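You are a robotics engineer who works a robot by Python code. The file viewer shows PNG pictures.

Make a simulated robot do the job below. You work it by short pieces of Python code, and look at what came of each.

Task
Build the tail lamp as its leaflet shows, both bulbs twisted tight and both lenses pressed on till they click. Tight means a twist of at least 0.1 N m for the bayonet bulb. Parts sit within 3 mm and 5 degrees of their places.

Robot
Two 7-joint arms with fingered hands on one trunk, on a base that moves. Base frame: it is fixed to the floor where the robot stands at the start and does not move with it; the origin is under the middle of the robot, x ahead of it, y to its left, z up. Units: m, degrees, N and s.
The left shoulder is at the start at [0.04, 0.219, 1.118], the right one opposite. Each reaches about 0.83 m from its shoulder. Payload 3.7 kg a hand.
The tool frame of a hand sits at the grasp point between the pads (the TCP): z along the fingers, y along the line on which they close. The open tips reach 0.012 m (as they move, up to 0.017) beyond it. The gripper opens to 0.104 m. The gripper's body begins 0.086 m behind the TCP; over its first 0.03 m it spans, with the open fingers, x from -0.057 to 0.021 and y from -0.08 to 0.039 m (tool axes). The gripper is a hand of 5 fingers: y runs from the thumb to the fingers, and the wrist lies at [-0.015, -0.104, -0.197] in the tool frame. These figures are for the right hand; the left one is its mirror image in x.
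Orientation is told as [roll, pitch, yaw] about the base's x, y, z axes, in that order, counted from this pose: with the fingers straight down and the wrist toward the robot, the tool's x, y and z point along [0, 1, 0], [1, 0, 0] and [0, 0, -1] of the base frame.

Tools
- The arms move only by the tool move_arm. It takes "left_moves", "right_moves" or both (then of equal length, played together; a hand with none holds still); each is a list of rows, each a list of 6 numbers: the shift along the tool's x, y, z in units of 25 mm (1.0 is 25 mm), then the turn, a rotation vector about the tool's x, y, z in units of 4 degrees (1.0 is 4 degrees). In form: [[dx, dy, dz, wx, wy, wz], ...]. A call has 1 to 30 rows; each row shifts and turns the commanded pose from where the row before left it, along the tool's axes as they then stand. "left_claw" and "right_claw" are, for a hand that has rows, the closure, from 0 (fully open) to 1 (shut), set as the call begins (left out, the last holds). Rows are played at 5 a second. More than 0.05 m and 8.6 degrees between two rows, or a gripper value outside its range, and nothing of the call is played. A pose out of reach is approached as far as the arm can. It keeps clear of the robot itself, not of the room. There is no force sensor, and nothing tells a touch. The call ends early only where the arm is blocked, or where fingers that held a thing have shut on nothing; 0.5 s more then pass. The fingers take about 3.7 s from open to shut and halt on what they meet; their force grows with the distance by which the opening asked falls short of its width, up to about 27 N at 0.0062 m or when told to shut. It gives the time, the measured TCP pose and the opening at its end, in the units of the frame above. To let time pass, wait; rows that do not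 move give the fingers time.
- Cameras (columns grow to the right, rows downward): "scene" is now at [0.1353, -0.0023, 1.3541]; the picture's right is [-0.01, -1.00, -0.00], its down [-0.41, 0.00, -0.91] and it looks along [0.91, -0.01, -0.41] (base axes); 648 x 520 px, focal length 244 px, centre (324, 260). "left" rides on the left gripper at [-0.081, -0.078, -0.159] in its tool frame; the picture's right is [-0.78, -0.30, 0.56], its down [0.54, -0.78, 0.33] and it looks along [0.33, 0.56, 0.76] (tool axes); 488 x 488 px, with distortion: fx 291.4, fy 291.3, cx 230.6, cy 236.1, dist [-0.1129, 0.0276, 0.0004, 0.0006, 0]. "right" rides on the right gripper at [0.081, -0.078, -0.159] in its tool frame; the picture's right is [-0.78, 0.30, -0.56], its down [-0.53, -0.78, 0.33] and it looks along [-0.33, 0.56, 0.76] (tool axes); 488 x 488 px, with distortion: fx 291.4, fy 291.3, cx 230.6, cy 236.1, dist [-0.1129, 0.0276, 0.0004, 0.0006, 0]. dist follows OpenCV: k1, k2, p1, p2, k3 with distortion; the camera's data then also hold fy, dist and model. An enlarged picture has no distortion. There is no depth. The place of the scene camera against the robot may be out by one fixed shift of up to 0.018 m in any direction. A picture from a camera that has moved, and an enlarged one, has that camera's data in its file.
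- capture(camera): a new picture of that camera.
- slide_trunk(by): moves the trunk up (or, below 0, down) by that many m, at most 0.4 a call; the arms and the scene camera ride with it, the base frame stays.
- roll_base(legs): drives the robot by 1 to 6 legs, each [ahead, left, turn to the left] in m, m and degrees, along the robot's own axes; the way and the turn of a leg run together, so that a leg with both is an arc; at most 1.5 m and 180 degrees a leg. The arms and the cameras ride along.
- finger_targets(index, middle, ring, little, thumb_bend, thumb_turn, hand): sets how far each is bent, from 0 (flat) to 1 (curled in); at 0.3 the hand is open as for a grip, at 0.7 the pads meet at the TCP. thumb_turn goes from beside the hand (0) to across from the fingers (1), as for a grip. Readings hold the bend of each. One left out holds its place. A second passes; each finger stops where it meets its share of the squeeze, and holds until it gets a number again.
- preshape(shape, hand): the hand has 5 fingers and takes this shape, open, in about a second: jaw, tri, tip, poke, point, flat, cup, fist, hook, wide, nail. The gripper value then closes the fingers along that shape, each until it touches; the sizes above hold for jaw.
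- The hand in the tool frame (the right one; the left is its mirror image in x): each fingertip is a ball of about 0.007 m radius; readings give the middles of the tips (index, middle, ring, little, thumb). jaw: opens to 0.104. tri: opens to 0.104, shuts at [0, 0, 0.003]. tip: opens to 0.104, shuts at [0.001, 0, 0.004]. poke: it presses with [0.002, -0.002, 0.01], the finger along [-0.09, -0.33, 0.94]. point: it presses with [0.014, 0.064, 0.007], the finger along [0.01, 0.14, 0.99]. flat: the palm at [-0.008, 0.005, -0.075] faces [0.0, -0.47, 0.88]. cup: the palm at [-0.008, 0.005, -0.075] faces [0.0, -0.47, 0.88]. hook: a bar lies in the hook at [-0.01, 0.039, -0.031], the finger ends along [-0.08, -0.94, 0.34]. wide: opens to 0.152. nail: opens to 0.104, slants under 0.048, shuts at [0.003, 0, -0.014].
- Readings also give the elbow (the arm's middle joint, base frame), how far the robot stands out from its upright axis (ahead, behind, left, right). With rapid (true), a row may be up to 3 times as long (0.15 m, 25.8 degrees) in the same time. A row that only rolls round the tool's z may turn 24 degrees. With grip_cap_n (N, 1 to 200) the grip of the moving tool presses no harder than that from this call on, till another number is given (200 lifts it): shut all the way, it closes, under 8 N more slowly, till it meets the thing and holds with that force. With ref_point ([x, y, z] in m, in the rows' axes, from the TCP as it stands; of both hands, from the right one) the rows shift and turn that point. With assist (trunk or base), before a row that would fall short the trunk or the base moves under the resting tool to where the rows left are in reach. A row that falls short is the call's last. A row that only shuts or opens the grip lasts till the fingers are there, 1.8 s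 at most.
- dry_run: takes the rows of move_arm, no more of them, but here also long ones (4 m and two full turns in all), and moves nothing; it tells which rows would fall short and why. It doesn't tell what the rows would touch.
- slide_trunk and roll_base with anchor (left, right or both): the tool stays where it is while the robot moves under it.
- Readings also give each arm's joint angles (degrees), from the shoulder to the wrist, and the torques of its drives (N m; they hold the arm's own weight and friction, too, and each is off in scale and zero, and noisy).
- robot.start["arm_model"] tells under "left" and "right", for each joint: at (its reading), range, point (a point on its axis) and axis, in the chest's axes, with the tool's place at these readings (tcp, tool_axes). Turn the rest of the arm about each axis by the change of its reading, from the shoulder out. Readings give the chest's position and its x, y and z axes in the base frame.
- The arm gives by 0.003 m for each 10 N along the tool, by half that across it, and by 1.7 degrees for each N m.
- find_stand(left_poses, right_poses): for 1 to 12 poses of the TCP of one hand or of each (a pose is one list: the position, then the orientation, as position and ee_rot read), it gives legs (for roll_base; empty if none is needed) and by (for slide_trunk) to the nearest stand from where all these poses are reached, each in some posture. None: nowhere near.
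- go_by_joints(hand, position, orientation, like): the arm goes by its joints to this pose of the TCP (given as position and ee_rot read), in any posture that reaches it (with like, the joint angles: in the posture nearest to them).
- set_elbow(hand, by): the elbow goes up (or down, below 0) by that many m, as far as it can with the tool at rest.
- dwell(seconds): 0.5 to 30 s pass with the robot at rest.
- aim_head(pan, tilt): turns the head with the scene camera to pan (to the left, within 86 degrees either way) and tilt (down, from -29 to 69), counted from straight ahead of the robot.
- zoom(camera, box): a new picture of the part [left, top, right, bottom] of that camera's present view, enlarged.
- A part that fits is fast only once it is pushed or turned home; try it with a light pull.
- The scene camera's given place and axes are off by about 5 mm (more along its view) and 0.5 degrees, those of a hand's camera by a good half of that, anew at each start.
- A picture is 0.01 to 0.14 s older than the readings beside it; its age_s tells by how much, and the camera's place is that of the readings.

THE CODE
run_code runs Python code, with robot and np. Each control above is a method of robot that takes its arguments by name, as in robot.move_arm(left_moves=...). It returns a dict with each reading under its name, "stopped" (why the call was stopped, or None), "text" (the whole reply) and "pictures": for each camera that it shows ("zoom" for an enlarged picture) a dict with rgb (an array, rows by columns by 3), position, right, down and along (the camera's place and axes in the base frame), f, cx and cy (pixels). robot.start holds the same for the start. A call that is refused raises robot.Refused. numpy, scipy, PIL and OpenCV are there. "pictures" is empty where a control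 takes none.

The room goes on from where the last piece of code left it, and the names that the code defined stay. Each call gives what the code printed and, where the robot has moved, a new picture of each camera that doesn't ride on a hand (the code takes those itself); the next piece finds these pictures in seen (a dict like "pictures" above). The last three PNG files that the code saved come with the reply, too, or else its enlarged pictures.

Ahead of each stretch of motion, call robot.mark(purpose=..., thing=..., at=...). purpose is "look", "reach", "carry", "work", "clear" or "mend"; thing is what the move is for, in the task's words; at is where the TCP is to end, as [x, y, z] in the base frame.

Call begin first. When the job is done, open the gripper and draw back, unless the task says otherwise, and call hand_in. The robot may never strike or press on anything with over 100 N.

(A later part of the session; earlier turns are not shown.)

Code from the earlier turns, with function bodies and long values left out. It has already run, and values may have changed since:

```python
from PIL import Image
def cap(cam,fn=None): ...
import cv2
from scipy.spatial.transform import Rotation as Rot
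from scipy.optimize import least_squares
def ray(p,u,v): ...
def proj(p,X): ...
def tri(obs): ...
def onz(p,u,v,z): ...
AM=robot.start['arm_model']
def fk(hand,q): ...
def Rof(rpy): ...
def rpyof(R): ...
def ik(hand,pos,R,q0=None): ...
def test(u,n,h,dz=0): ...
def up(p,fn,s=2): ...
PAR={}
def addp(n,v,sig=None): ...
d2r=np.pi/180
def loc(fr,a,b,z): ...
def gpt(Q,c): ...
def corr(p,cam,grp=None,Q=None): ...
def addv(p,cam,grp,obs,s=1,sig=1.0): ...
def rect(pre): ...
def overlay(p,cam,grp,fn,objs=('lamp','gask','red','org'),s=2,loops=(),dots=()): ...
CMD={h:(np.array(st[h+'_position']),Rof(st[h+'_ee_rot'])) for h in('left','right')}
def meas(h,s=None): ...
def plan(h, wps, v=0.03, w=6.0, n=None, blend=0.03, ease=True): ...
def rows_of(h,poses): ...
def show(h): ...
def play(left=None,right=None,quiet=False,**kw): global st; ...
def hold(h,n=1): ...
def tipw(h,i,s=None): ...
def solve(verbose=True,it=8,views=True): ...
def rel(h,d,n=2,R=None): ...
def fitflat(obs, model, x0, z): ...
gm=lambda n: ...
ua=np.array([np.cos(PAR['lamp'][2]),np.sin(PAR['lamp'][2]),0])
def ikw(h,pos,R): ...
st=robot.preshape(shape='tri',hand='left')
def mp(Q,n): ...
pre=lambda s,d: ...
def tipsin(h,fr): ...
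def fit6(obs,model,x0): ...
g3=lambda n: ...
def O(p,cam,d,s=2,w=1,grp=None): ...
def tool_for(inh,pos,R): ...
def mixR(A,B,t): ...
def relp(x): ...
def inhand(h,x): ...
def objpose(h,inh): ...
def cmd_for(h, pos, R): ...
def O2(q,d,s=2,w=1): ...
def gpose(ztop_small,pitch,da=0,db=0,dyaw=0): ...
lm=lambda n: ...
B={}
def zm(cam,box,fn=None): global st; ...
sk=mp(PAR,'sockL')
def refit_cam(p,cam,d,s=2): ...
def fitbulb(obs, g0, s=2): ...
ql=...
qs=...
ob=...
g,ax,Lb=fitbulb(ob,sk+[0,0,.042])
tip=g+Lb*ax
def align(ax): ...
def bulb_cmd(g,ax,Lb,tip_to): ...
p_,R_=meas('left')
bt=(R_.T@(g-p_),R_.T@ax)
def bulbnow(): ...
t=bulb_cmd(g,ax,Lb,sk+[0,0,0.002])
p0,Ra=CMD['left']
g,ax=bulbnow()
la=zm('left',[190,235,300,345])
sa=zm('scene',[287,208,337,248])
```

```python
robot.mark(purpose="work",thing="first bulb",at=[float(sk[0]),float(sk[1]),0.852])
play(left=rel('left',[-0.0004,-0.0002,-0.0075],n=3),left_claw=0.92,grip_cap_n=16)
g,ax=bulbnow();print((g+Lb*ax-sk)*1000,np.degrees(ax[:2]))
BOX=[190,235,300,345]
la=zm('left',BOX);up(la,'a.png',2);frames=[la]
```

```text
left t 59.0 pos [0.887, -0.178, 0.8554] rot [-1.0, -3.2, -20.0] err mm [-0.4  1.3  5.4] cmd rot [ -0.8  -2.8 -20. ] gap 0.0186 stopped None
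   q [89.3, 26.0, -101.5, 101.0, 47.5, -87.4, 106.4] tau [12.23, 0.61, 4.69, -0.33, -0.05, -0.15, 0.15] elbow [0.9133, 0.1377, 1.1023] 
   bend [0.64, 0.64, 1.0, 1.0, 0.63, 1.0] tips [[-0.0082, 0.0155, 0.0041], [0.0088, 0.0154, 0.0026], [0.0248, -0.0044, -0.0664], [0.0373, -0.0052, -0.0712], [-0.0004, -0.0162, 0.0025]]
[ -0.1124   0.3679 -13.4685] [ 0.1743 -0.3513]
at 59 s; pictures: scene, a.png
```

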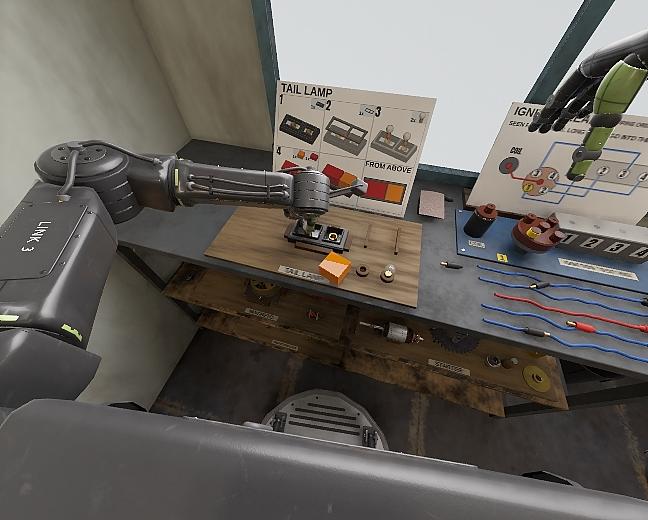

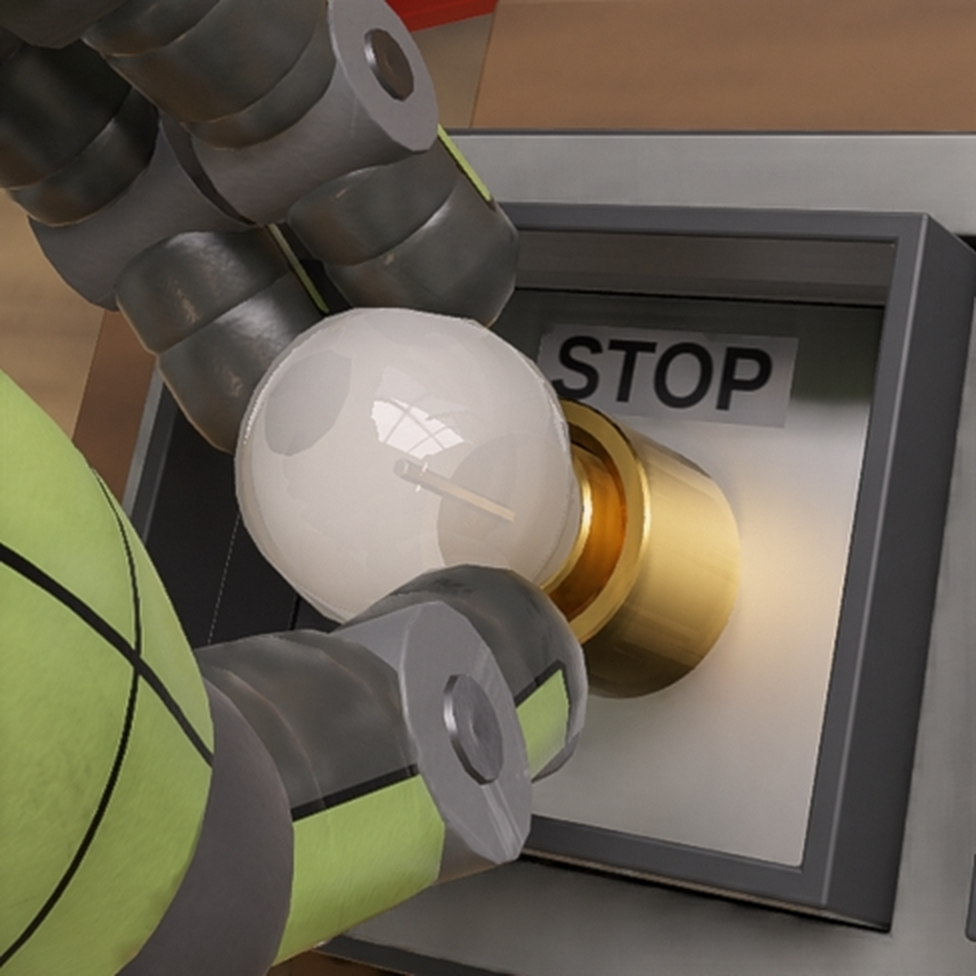

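```python
def twist(deg,n,c=None,dz=0):
    p0,Ra=CMD['left'];c=p0+Ra@bt[0] if c is None else c;out=[]
    for i in range(1,n+1):
        Rz=Rot.from_euler('z',deg*i/n,degrees=True).as_matrix();out.append((c+Rz@(p0-c)+[0,0,dz*i/n],Rz@Ra))
    return out
def rep():
    g,ax=bulbnow();print('tip-socket',((g+Lb*ax-sk)*1000).round(1),'globe',((g-sk)*1000).round(1))
play(left=twist(-30,5));rep()
la=zm('left',BOX);up(la,'a.png',2);frames.append(la)
sa=zm('scene',[277,200,357,264]);up(sa,'b.png',1)
```

```text
left t 60.4 pos [0.8872, -0.178, 0.8548] rot [-0.9, -3.2, -49.6] err mm [-0.3  0.7  4.8] cmd rot [ -0.8  -2.8 -50. ] gap 0.0182 stopped None
   q [91.1, 35.8, -104.0, 105.7, 46.5, -63.9, 80.6] tau [11.87, 1.17, 4.77, 0.02, -0.15, -0.06, 0.09] elbow [0.9325, 0.1886, 1.1157] 
   bend [0.64, 0.65, 1.0, 1.0, 0.63, 1.0] tips [[-0.0082, 0.0155, 0.0041], [0.0088, 0.0154, 0.0026], [0.0248, -0.0044, -0.0664], [0.0373, -0.0052, -0.0712], [-0.0004, -0.0162, 0.0025]]
tip-socket [ -0.   -0.2 -14.1] globe [-0.1 -0.  18.6]
at 60 s; pictures: scene, a.png, b.png
```

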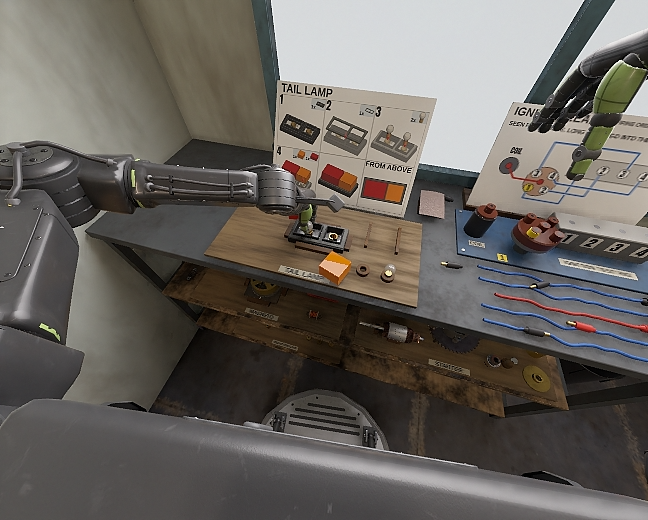

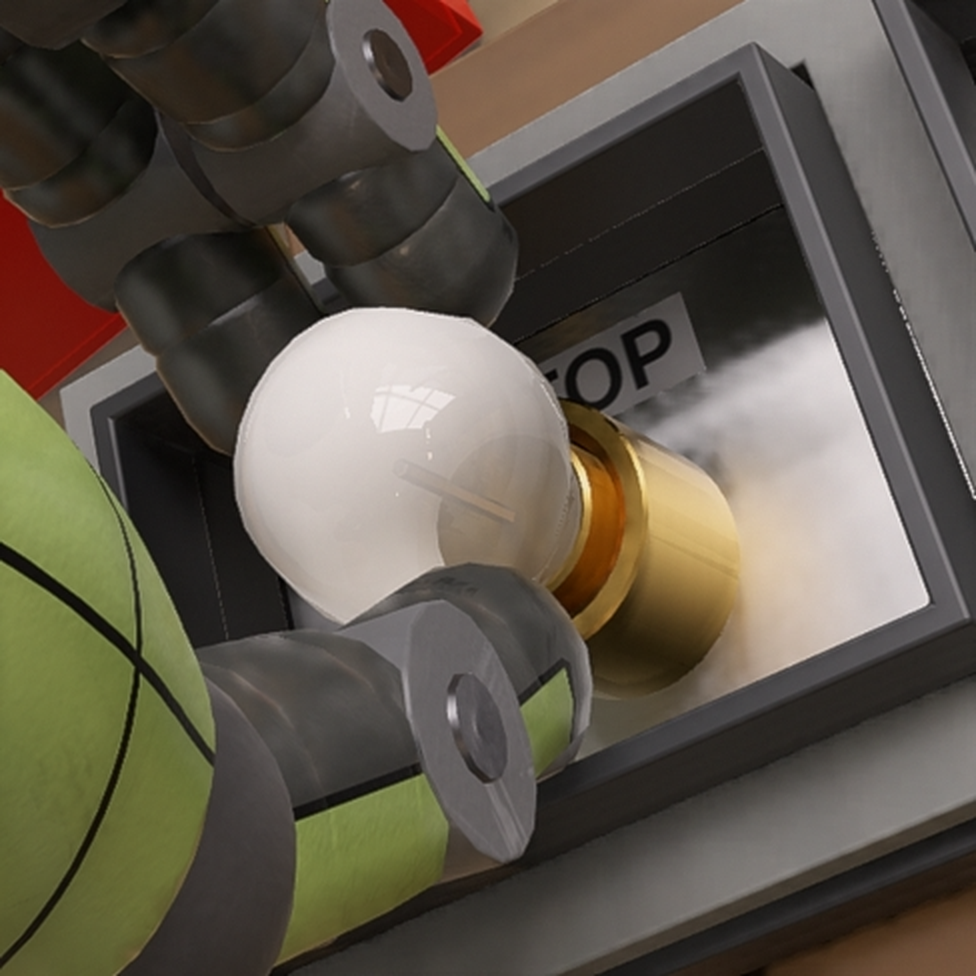

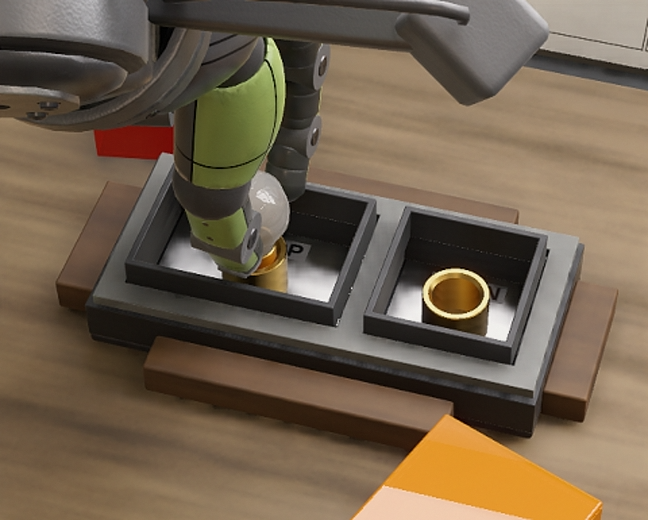

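```python
from scipy.ndimage import map_coordinates,gaussian_filter1d
def outline(p,c=(201,235),r0=83):
    im=p['rgb'][:,:,2].astype(float);th=np.radians(np.arange(125,340,1.));rr=np.arange(r0-12,r0+12,.1);c=np.array(c,float)
    out=[]
    for t in th:
        v=map_coordinates(im,[c[1]+rr*np.sin(t),c[0]+rr*np.cos(t)],order=1);d=gaussian_filter1d(v,8,order=1);out.append(rr[d.argmin()])
    out=np.array(out);A=np.c_[np.ones_like(th),np.cos(th),np.sin(th)];k=np.linalg.lstsq(A,out,rcond=None)[0]
    return out-A@k,k
def plotout(frames,fn,**kw):
    im=np.full((110*len(frames)+60,900,3),255,np.uint8)
    for i,f in enumerate(frames):
        o,k=outline(f,**kw);o=gaussian_filter1d(o,1);o=o-gaussian_filter1d(o,12)
        cv2.polylines(im,[np.c_[np.arange(len(o))*4+20,80+110*i-o*70].astype(np.int32)],False,(0,0,200),1,cv2.LINE_AA)
    for x in range(20,900,80): im[:,x]=200
    Image.fromarray(im).save(fn)
play(left=twist(-30,5));rep()
la=zm('left',BOX);up(la,'a.png',2);frames.append(la);plotout(frames,'b.png')
```

```text
left t 61.8 pos [0.8877, -0.1781, 0.8551] rot [-0.5, -3.2, -79.8] err mm [-0.2  0.   5.1] cmd rot [ -0.8  -2.8 -80. ] gap 0.0182 stopped None
   q [93.2, 41.3, -107.6, 101.1, 64.4, -39.4, 40.0] tau [11.19, 1.17, 4.2, -0.01, 0.16, -0.49, 0.03] elbow [0.9378, 0.2157, 1.1281] 
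   bend [0.63, 0.64, 1.0, 1.0, 0.63, 1.0] tips [[-0.0083, 0.016, 0.0046], [0.0088, 0.0154, 0.0026], [0.0248, -0.0044, -0.0664], [0.0373, -0.0052, -0.0712], [-0.0011, -0.0159, 0.0032]]
tip-socket [  0.2  -0.8 -13.8] globe [ 0.1 -0.7 18.9]
at 62 s; pictures: scene, a.png, b.png
```

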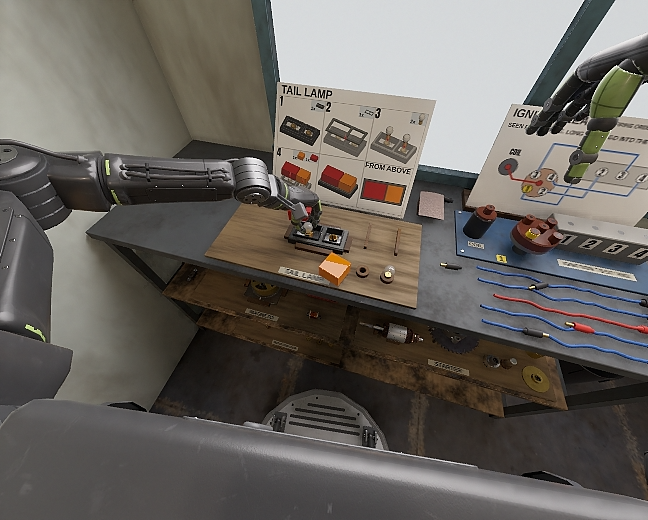

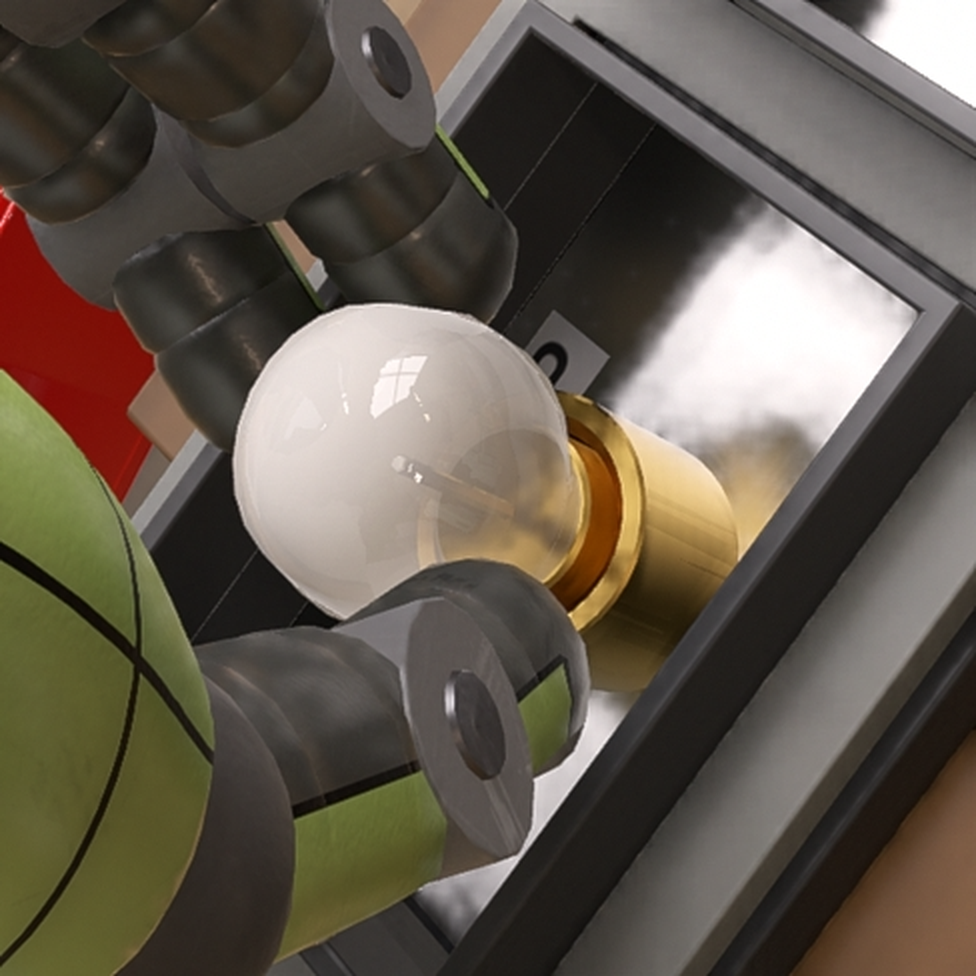

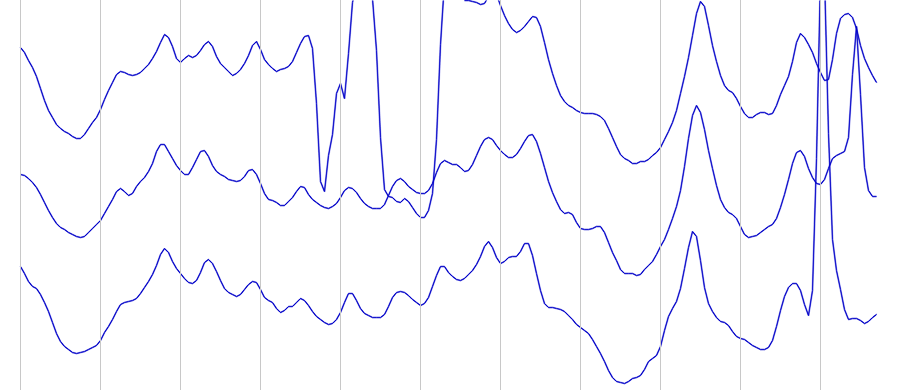

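```python
play(left=twist(-20,4));rep()
la=zm('left',BOX);up(la,'a.png',2);frames.append(la);plotout(frames[1:],'b.png')
sa=zm('scene',[277,200,357,264]);up(sa,'c.png',1)
```

```text
left t 62.9 pos [0.8888, -0.1788, 0.8552] rot [-0.6, -3.0, -99.4] err mm [ 0.6 -0.9  5.2] cmd rot [  -0.8   -2.8 -100. ] gap 0.0182 stopped None
   q [91.6, 41.4, -105.4, 93.2, 93.5, -35.5, -4.0] tau [11.99, -0.53, 5.32, 0.97, 0.33, -0.36, 0.05] elbow [0.9382, 0.217, 1.1216] 
   bend [0.63, 0.65, 1.0, 1.0, 0.63, 1.0] tips [[-0.0083, 0.016, 0.0046], [0.0088, 0.0154, 0.0026], [0.0248, -0.0044, -0.0664], [0.0373, -0.0052, -0.0712], [-0.0011, -0.0159, 0.0032]]
tip-socket [  0.9  -1.6 -13.7] globe [ 0.8 -1.6 19. ]
at 63 s; pictures: scene, a.png, b.png, c.png
```

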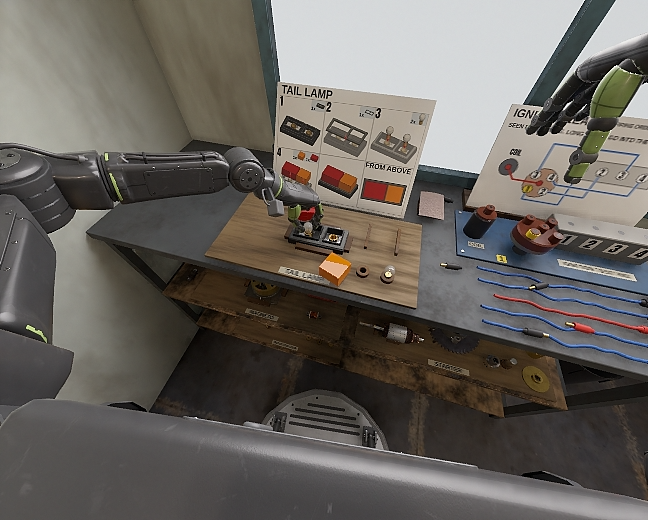

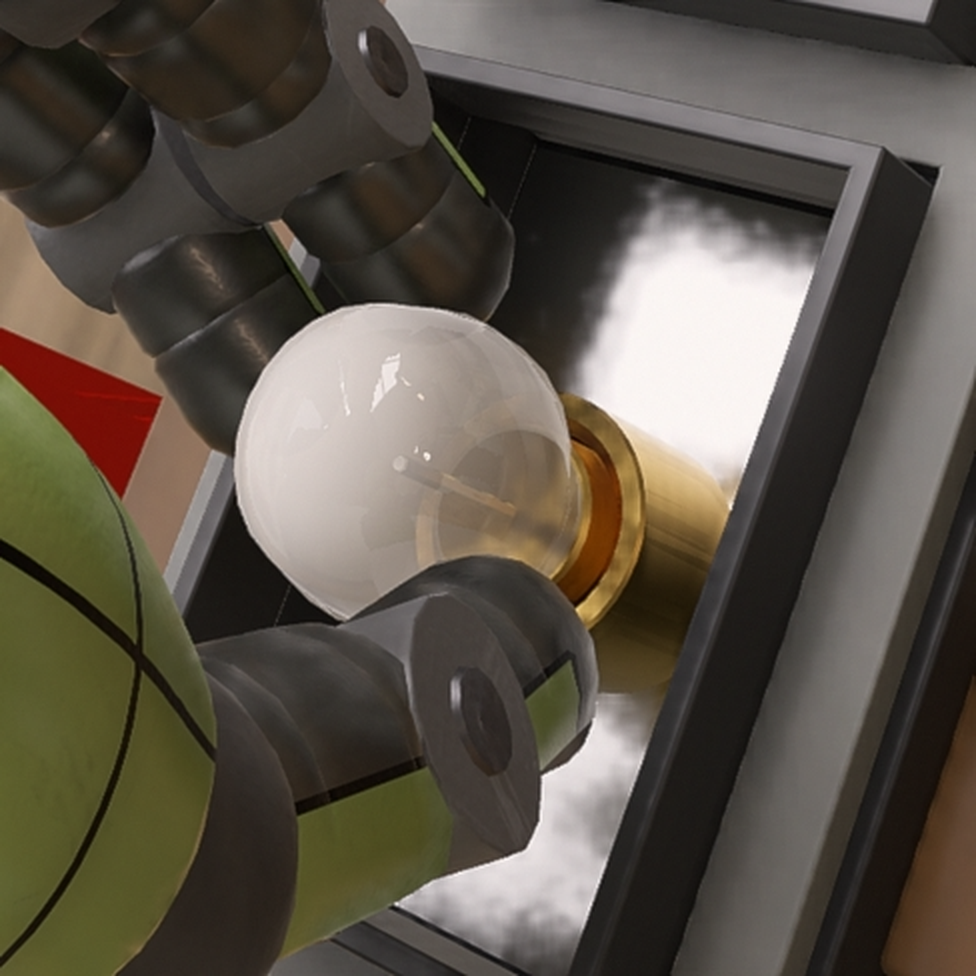

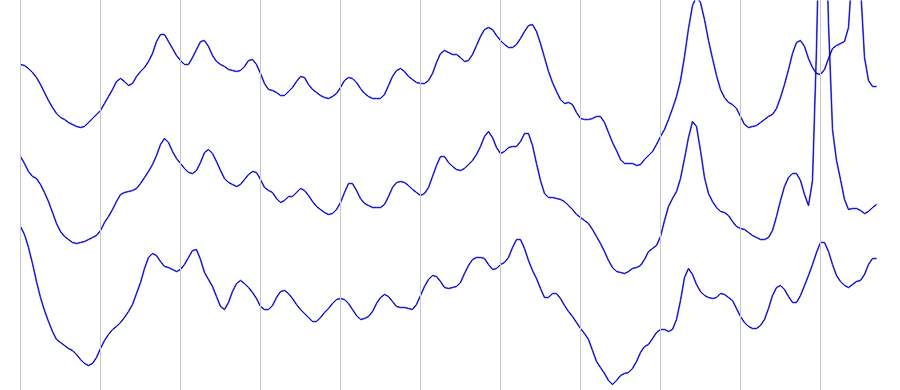

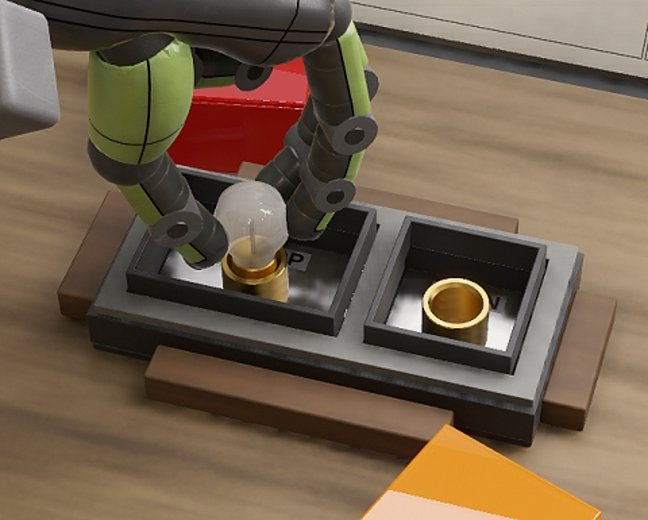

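```python
FREE=[([86.8,20.8,-56.3,88.8,51.4,-102.7,52.2],[17.64,1.41,6.64,1.0,-0.57,0.18,0.17]),([86.9,20.8,-56.4,88.7,51.5,-102.7,52.1],[17.75,1.6,6.81,1.18,-0.56,0.12,0.21]),([86.9,20.8,-56.4,88.7,51.5,-102.7,52.1],[17.72,1.06,6.72,0.94,-0.59,0.16,0.19]),
([50.8,55.4,-57.0,113.6,40.2,-76.0,55.9],[12.87,6.35,7.5,2.09,-0.49,0.01,0.14]),([47.7,54.8,-58.2,112.0,36.8,-72.8,56.8],[12.28,5.55,7.25,2.3,-0.65,0.13,0.2]),([53.0,55.9,-56.4,114.7,42.3,-78.0,55.6],[12.13,5.67,6.99,1.97,-0.46,0.17,0.2]),
([56.8,54.4,-55.8,87.7,104.7,-79.9,-67.1],[13.41,5.18,6.99,1.86,0.63,0.05,0.23]),([55.1,54.0,-56.0,86.8,104.0,-78.4,-68.5],[12.58,5.93,6.82,1.85,0.58,-0.24,0.19]),([47.1,65.0,-53.7,101.9,106.8,-72.6,-66.3],[11.29,7.07,7.13,1.62,0.72,-0.13,0.16]),([47.1,65.0,-53.7,101.8,106.8,-72.6,-66.4],[11.0,7.3,7.3,1.84,0.7,-0.03,0.17]),([47.2,63.9,-53.8,99.6,107.0,-73.7,-68.6],[11.09,7.21,7.18,1.74,0.64,-0.02,0.19]),
([56.9,56.5,-54.9,89.6,106.9,-81.0,-67.6],[13.38,6.01,7.52,1.78,0.77,0.0,0.14]),([64.7,18.1,-70.2,98.0,32.2,-89.5,60.4],[16.08,0.64,7.1,2.6,-0.67,-0.03,0.17]),([64.1,18.2,-70.4,98.0,32.0,-88.4,60.2],[16.04,0.04,6.82,2.2,-0.74,0.01,0.22]),([63.8,17.3,-71.5,97.3,30.3,-89.1,60.9],[15.92,0.31,6.74,2.5,-0.64,0.04,0.21]),([60.6,20.8,-68.4,99.5,31.5,-83.1,61.9],[15.82,0.75,6.97,2.76,-0.61,0.11,0.17]),
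([77.6,2.4,-87.3,99.8,44.0,-112.4,114.1],[15.15,0.52,6.79,0.93,-0.57,-0.58,0.14]),([82.6,2.0,-95.7,98.5,49.5,-105.2,119.7],[15.86,1.01,7.18,0.91,-0.54,-0.68,0.2]),([92.4,26.4,-99.7,100.4,53.4,-88.6,102.9],[16.56,0.7,7.36,-0.49,-0.78,-0.45,0.2]),([91.3,26.2,-100.7,101.5,49.7,-88.3,105.5],[16.6,0.88,7.2,-0.22,-0.83,-0.61,0.21])]
def chain(q):
    m=AM['left'];R=np.eye(3);t=np.zeros(3);Ps=[];As=[];Rs=[]
    for i in range(7):
        a=np.array(m['axis'][i]);a=a/np.linalg.norm(a);pt=np.array(m['point'][i]);Ri=Rot.from_rotvec(a*np.radians(q[i]-m['at'][i])).as_matrix()
        Ps.append(R@pt+t);As.append(R@a);t=t+R@(pt-Ri@pt);R=R@Ri;Rs.append(R)
    return np.array(Ps),np.array(As),Rs,R@np.array(m['tcp'])+t
def Yg(q):
    Ps,As,Rs,_=chain(q);Y=np.zeros((7,28))
    for i in range(7):
        for j in range(i,7): Y[i,3*j:3*j+3]=np.cross([0,0,1],As[i])@Rs[j]
        Y[i,21+i]=1
    return Y
SG=np.array([.33,.33,.17,.17,.07,.07,.025])
def fitgrav():
    global GP
    A=np.vstack([Yg(q)/SG[:,None] for q,_ in FREE]);b=np.concatenate([np.array(t)/SG for _,t in FREE])
    reg=np.diag(np.r_[np.ones(12)/8,np.ones(9)/1.5,1/(SG*2)])
    GP=np.linalg.lstsq(np.vstack([A,reg]),np.r_[b,np.zeros(28)],rcond=None)[0];print('resid',((A@GP-b).reshape(-1,7)*SG).std(0))
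fitgrav()
def wrench(q=None,tau=None):
    q=q or st['left_joint angles'];tau=np.array(tau if tau is not None else st['left_joint torques'])
    Ps,As,_,tc=chain(q);tc=tc-[0,0,.004];J=np.c_[np.cross(As,tc-Ps),As];d=tau-Yg(q)@GP
    A=np.vstack([J/SG[:,None],np.diag([0,0,0,1/.03,1/.03,0])]);w=np.linalg.lstsq(A,np.r_[d/SG,np.zeros(6)],rcond=None)[0];sd=np.sqrt(np.diag(np.linalg.inv(A.T@A)))
    C=np.array(st['chest axes']).T;print('applied F',(C@w[:3]).round(1),'Tz %.3f +- %.3f'%(w[5],sd[5]));return np.r_[C@w[:3],w[5]]
for q,t in[([89.7,26.2,-101.4,101.4,48.1,-87.6,106.3],[16.48,0.78,7.29,-0.11,-0.85,-0.49,0.22]),([89.3,26.0,-101.5,101.0,47.5,-87.4,106.4],[12.23,0.61,4.69,-0.33,-0.05,-0.15,0.15]),([91.1,35.8,-104.0,105.7,46.5,-63.9,80.6],[11.87,1.17,4.77,0.02,-0.15,-0.06,0.09]),([93.2,41.3,-107.6,101.1,64.4,-39.4,40.0],[11.19,1.17,4.2,-0.01,0.16,-0.49,0.03])]: wrench(q,t)
wrench()
```

```text
resid [0.2769 0.3378 0.1757 0.1359 0.0628 0.068  0.0256]
applied F [ 0.  -0.4  0.1] Tz 0.031 +- 0.037
applied F [ 0.6 -1.8 -9.1] Tz 0.000 +- 0.037
applied F [ 0.1 -1.8 -8.6] Tz -0.090 +- 0.037
applied F [-0.5  0.9 -8.4] Tz -0.090 +- 0.038
applied F [-2.5  0.2 -6.7] Tz -0.214 +- 0.040
at 63 s; pictures: none, as the robot has not moved
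```

```python
play(left=twist(-6,2));rep();wrench()
la=zm('left',BOX);up(la,'a.png',2);frames.append(la);plotout(frames[2:],'b.png')
```

```text
left t 63.6 pos [0.8896, -0.179, 0.8539] rot [-0.5, -3.4, -105.2] err mm [ 1.2 -1.1  3.9] cmd rot [  -0.8   -2.8 -106. ] gap 0.018 stopped None
   q [89.1, 41.3, -101.8, 90.0, 101.4, -38.3, -17.6] tau [11.47, -0.63, 4.86, 0.98, 0.42, -0.63, -0.01] elbow [0.9386, 0.2158, 1.1078] 
   bend [0.62, 0.65, 1.0, 1.0, 0.63, 1.0] tips [[-0.0083, 0.0176, 0.0042], [0.009, 0.0132, 0.0026], [0.0248, -0.0044, -0.0664], [0.0373, -0.0052, -0.0712], [-0.0019, -0.0175, 0.0033]]
tip-socket [  1.5  -2.1 -15. ] globe [ 1.5 -1.8 17.7]
applied F [-2.6  0.3 -7.7] Tz -0.290 +- 0.040
at 64 s; pictures: scene, a.png, b.png
```

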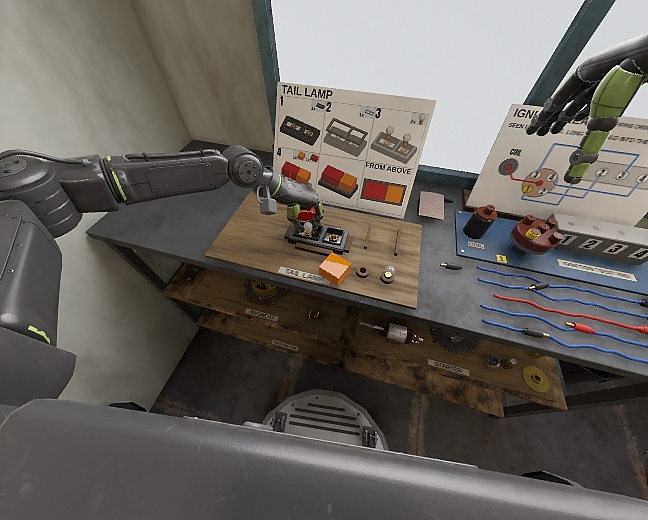

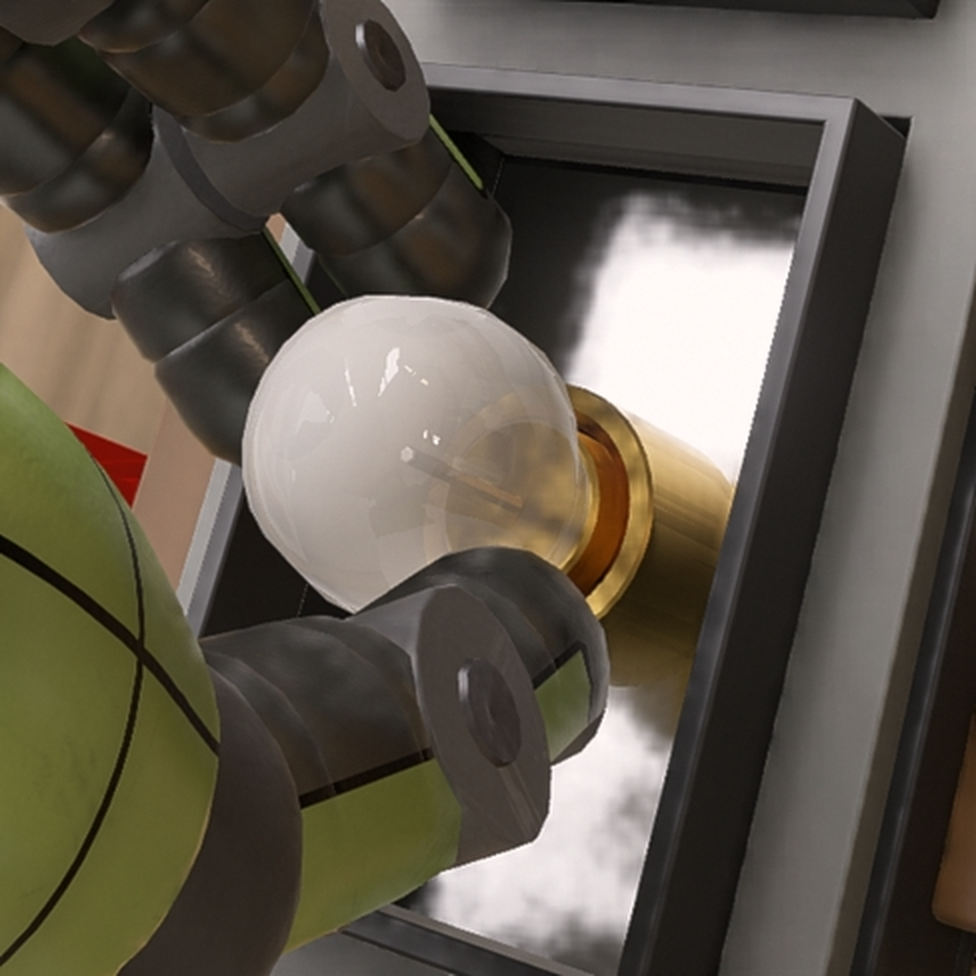

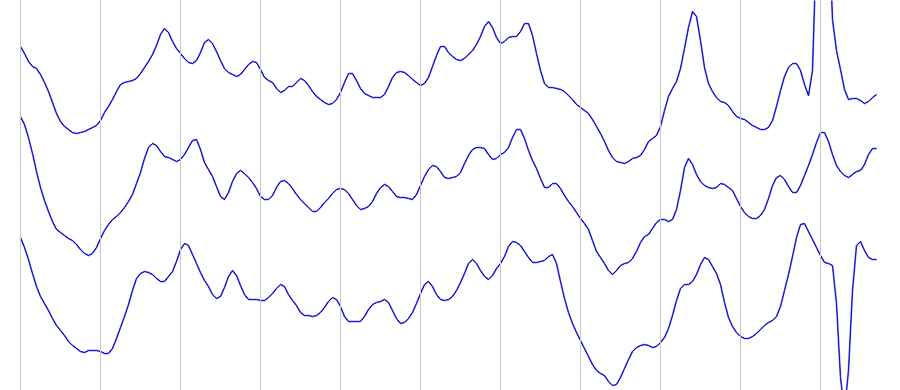

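```python
s_a=zm('scene',[277,200,357,264]);up(s_a,'a.png',1)
play(left=twist(2,3,dz=0.0075));rep();wrench()
s_b=zm('scene',[277,200,357,264]);up(s_b,'b.png',1)
la=zm('left',BOX);up(la,'c.png',1)
```

```text
left t 64.6 pos [0.8891, -0.1778, 0.8563] rot [-0.8, -2.8, -103.7] err mm [ 0.8  0.1 -1.2] cmd rot [  -0.8   -2.8 -104. ] gap 0.0172 stopped None
   q [90.0, 41.4, -102.6, 91.0, 99.4, -38.2, -13.7] tau [16.39, 0.9, 8.05, 1.42, 0.55, 0.07, 0.16] elbow [0.936, 0.2165, 1.1128] 
   bend [0.62, 0.64, 1.0, 1.0, 0.63, 1.0] tips [[-0.0083, 0.0176, 0.0042], [0.0096, 0.0147, 0.0042], [0.0248, -0.0044, -0.0664], [0.0373, -0.0052, -0.0712], [-0.0005, -0.0161, 0.003]]
tip-socket [  1.   -0.5 -12.6] globe [ 1.  -0.6 20.1]
applied F [-2.3  2.9  2.1] Tz -0.170 +- 0.040
at 65 s; pictures: scene, a.png, b.png, c.png
```

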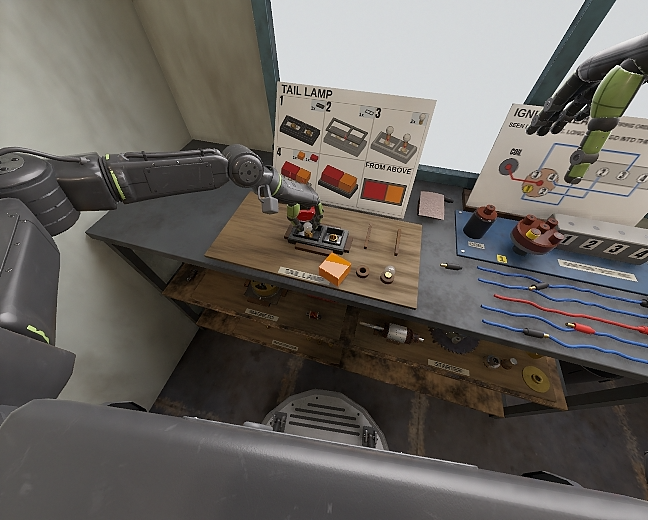

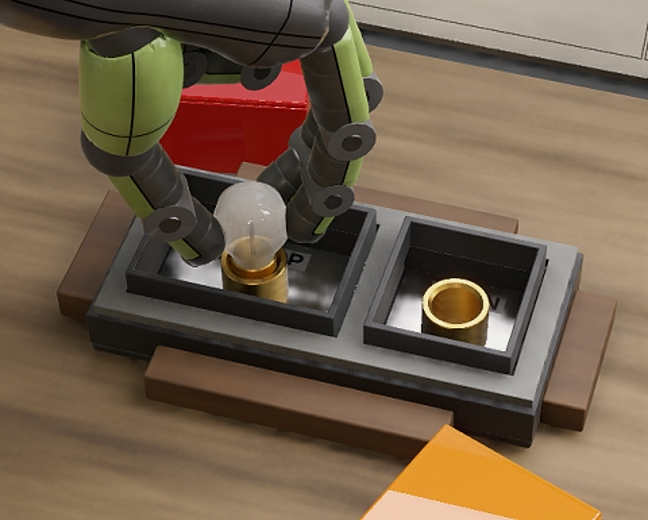

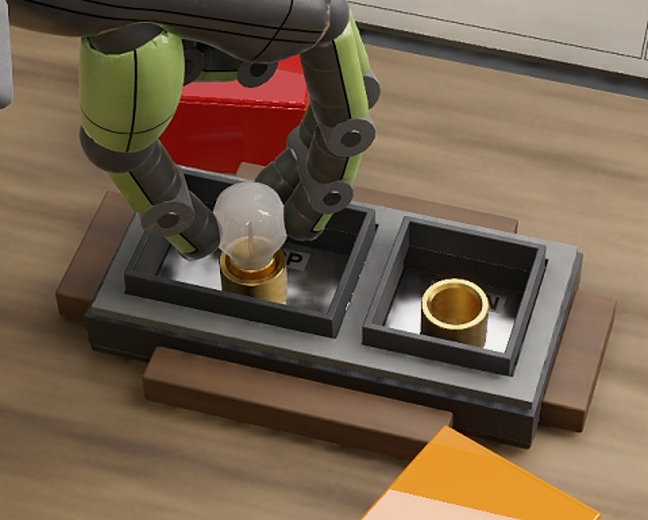

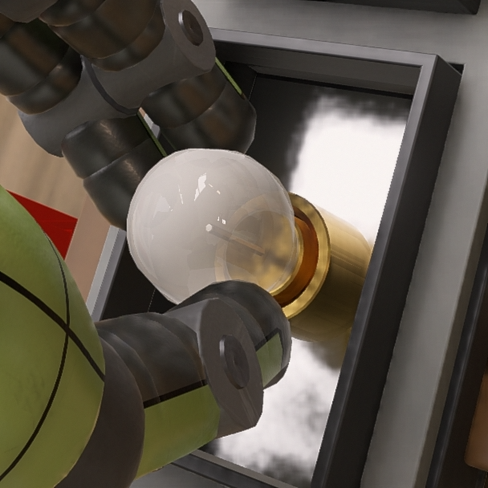

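```python
robot.mark(purpose="clear",thing="first bulb",at=[float(sk[0]),float(sk[1]),0.895])
play(left=rel('left',[0,0,-0.001],n=3),left_claw=0.62,quiet=True)
FREE.append((st['left_joint angles'],st['left_joint torques']));print(st['left_finger_gap'])
b2=np.r_[(B['g2'][0][:2]+B['c2'][0][:2])/2,0.8456];Rb=Rof([0,-0.5,-35])
robot.mark(purpose="reach",thing="second bulb",at=[float(b2[0]),float(b2[1]),0.851])
p0,Ra=CMD['left'];b2c=b2+[0.0005,-0.002,0]
ps=plan('left',[(np.r_[p0[:2],0.9],mixR(Ra,Rb,.05)),(np.r_[b2c[:2],0.895],Rb),(np.r_[b2c[:2],0.874],Rb)],v=0.02,w=5.5,blend=0.015);print(len(ps))
play(left=ps,left_claw=0.58)
FREE.append((st['left_joint angles'],st['left_joint torques']))
la=zm('left',[190,220,330,360]);up(la,'a.png',2)
print(proj(corr(la,'left'),[b2])*2)
```

```text
0.0407
19
left t 70.8 pos [0.6627, -0.2524, 0.873] rot [-0.1, -0.5, -35.2] err mm [-2.1 -0.6 -1. ] cmd rot [  0.   -0.5 -35. ] gap 0.0443 stopped None
   q [92.6, -4.6, -100.7, 95.6, 56.6, -93.0, 112.9] tau [15.51, 1.06, 6.96, -0.27, -0.67, -0.58, 0.22] elbow [0.8088, 0.0059, 1.1296] 
   bend [0.53, 0.53, 0.95, 0.96, 0.52, 1.0] tips [[-0.0092, 0.0287, 0.004], [0.0093, 0.0292, 0.004], [0.0249, -0.0073, -0.0551], [0.036, -0.0086, -0.0622], [0.0002, -0.0296, 0.0025]]
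[[443.2949 536.0967]]
at 71 s; pictures: scene, a.png
```

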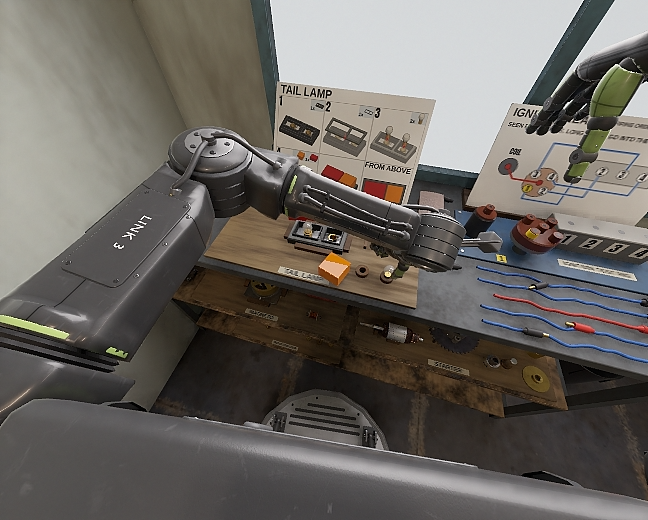

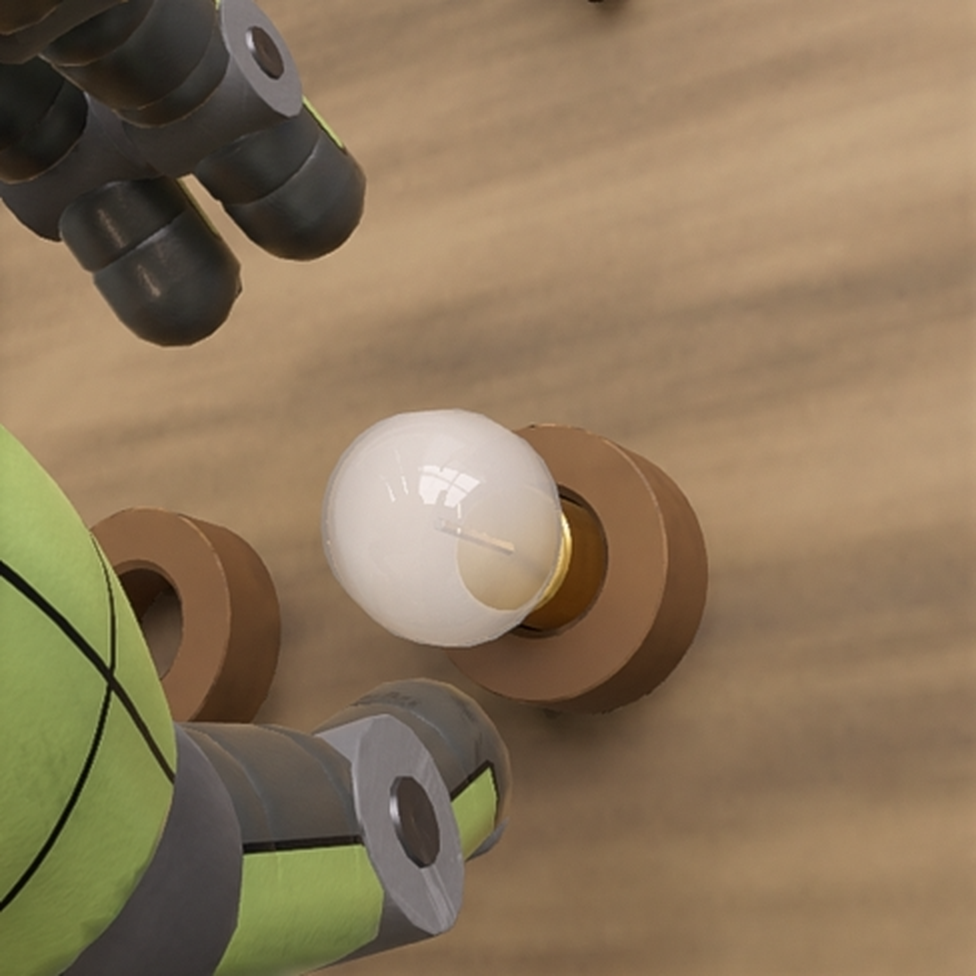

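```python
g=onz(corr(la,'left'),442/2,527/2,0.8452);p_,R_=meas('left');print(g,R_.T@(g-p_))
t=cmd_for('left',g-Rb@np.array([0,0.0008,0.0054]),Rb)
play(left=plan('left',[(t[0],Rb)],v=0.006),left_claw=0.66)
FREE.append((st['left_joint angles'],st['left_joint torques']))
la=zm('left',[170,210,310,350]);up(la,'a.png',2)
```

```text
[ 0.6652 -0.2505  0.8452] [0.003  0.0007 0.0278]
left t 72.3 pos [0.6662, -0.2495, 0.8512] rot [0.0, -0.4, -35.2] err mm [-0.3 -0.  -0.4] cmd rot [  0.   -0.5 -35. ] gap 0.0333 stopped None
   q [82.4, -3.2, -94.8, 95.5, 46.5, -98.9, 108.0] tau [15.33, 0.46, 7.44, 0.51, -0.75, -0.65, 0.15] elbow [0.8155, 0.0099, 1.0692] 
   bend [0.56, 0.56, 0.95, 0.96, 0.57, 1.0] tips [[-0.0089, 0.0246, 0.0044], [0.0089, 0.0252, 0.0039], [0.0249, -0.0073, -0.0551], [0.0363, -0.0083, -0.0614], [-0.0002, -0.0242, 0.0025]]
at 72 s; pictures: scene, a.png
```

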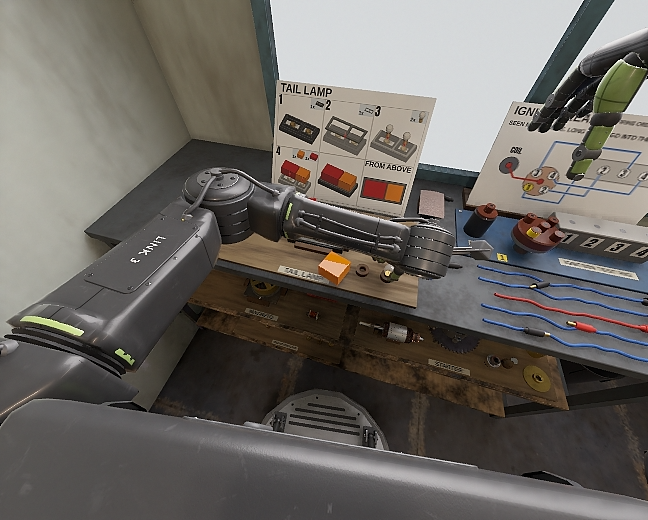

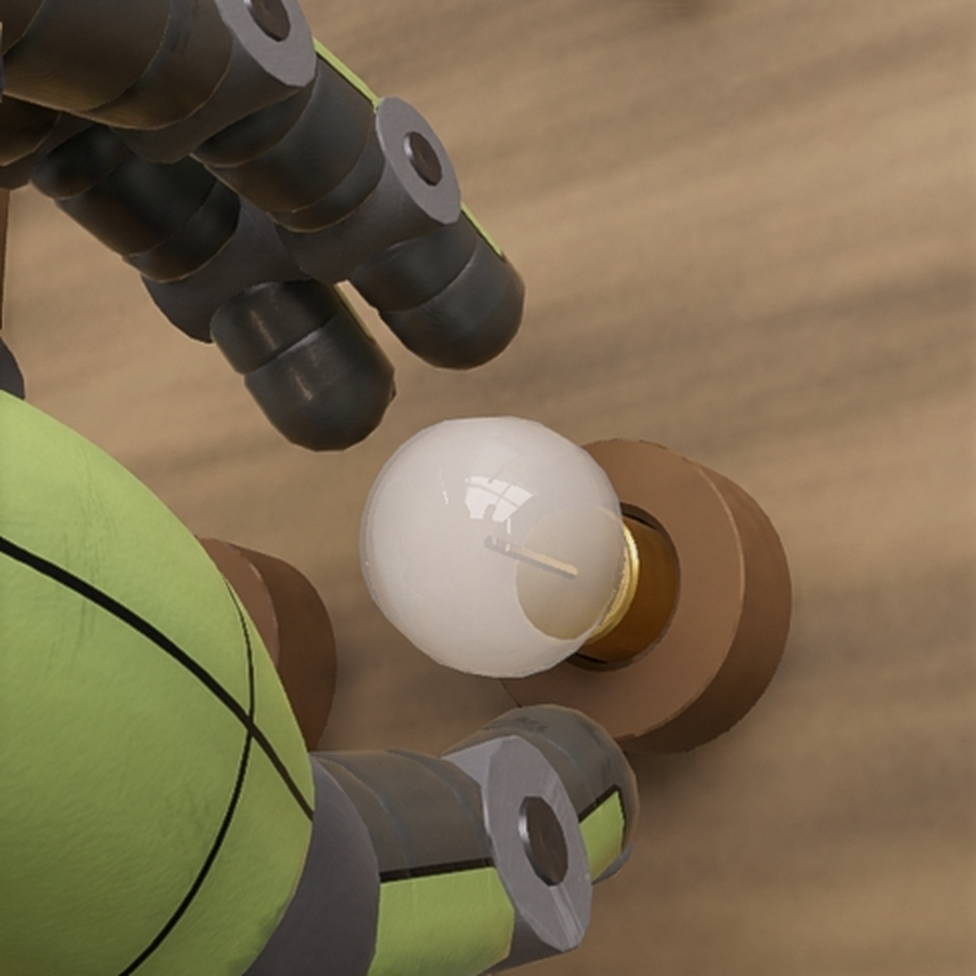

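```python
q=corr(la,'left');g=onz(q,492/2,546/2,0.8452);p_,R_=meas('left');gt=R_.T@(g-p_);print(gt)
d=R_@(gt-[-0.0003,0,0.0050]);print(d)
play(left=rel('left',d,n=1)+[(CMD['left'][0]+d,CMD['left'][1])]*5,left_claw=0.88,grip_cap_n=12)
la=zm('left',[170,210,310,350]);up(la,'a.png',2)
```

```text
[-0.001  -0.0014  0.006 ]
[-0.0015  0.0003 -0.001 ]
left t 74.0 pos [0.6642, -0.2484, 0.8517] rot [-0.1, -0.5, -35.2] err mm [-0.8  0.8  1.1] cmd rot [  0.   -0.5 -35. ] gap 0.0187 stopped None
   q [82.3, -3.4, -94.9, 95.6, 46.4, -99.0, 108.3] tau [15.33, 0.32, 7.29, 0.69, -0.68, -0.54, 0.17] elbow [0.814, 0.0084, 1.0689] 
   bend [0.62, 0.66, 1.0, 1.0, 0.63, 1.0] tips [[-0.0093, 0.0178, 0.004], [0.0091, 0.0129, 0.0025], [0.0251, -0.0074, -0.0643], [0.0359, -0.0072, -0.069], [0.0004, -0.0161, 0.001]]
at 74 s; pictures: scene, a.png
```

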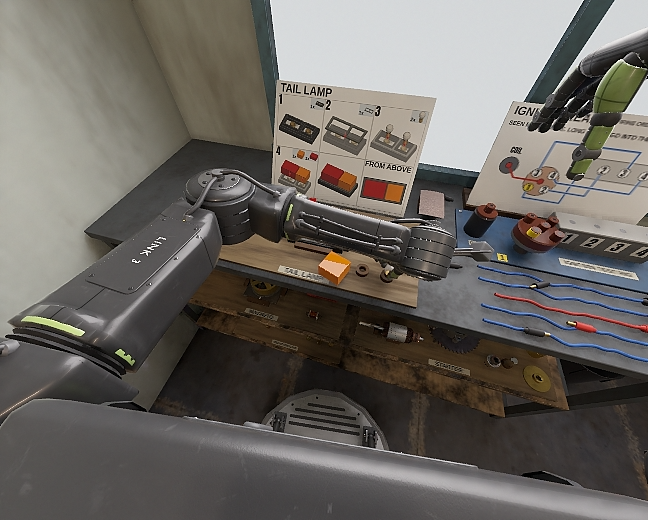

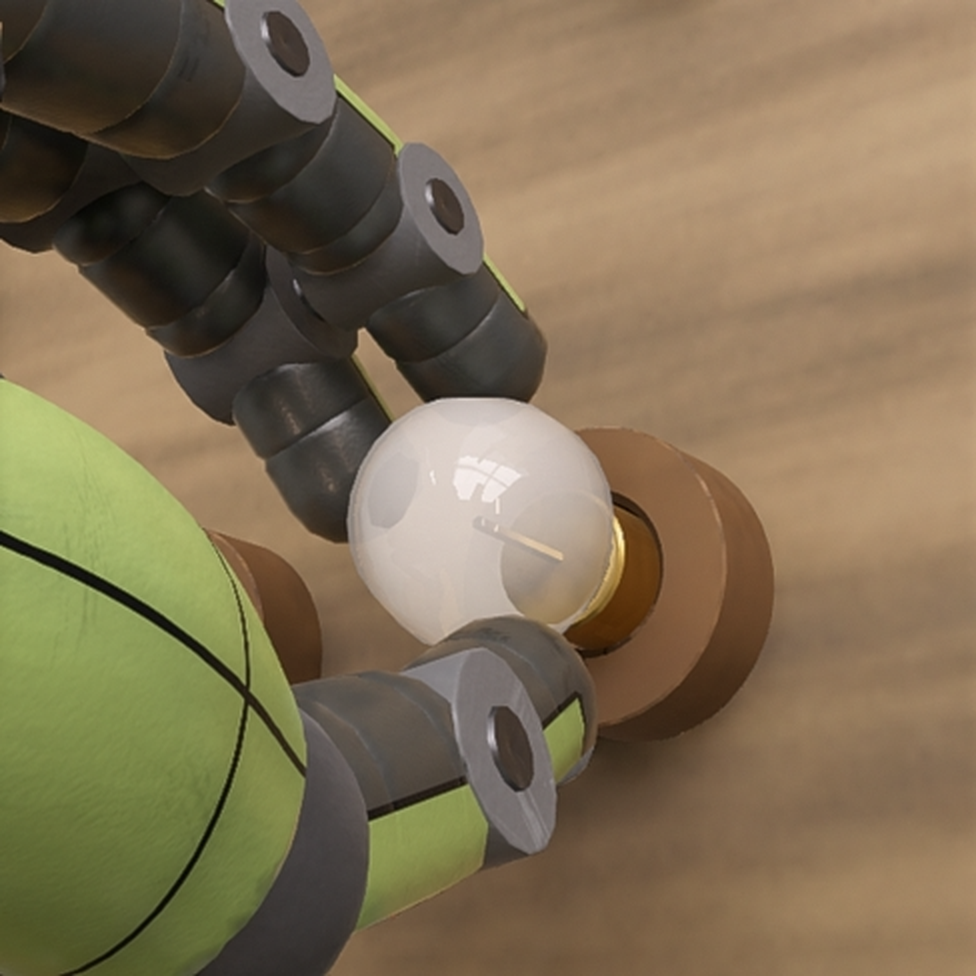

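```python
q=corr(la,'left');p_,R_=meas('left')
for z in(.845,.847,.849):print(R_.T@(onz(q,479/2,527/2,z)-p_))
d=R_@np.array([-0.0042,0.0008,0.0])
robot.mark(purpose="mend",thing="second bulb",at=[float(x) for x in p_+d])
play(left=hold('left',2)+rel('left',d,n=2),left_claw=0.70)
la=zm('left',[170,210,310,350]);up(la,'a.png',2)
sa=zm('scene',[360,245,420,293]);up(sa,'b.png',1)
```

```text
[-0.0013  0.003   0.0067]
[-0.0023  0.002   0.0047]
[-0.0032  0.001   0.0027]
left t 75.8 pos [0.6627, -0.2533, 0.8507] rot [-0.1, -0.5, -35.2] err mm [-0.5 -0.2  0.1] cmd rot [  0.   -0.5 -35. ] gap 0.0327 stopped None
   q [82.3, -4.0, -94.8, 94.5, 46.4, -98.7, 107.8] tau [14.97, 0.35, 7.12, 0.91, -0.74, -0.58, 0.21] elbow [0.8122, 0.0087, 1.0686] 
   bend [0.58, 0.58, 0.95, 0.96, 0.57, 1.0] tips [[-0.0096, 0.0225, 0.0043], [0.0078, 0.0218, 0.0045], [0.0249, -0.0074, -0.0549], [0.0366, -0.0086, -0.0618], [0.0003, -0.0232, 0.0027]]
at 76 s; pictures: scene, a.png, b.png
```

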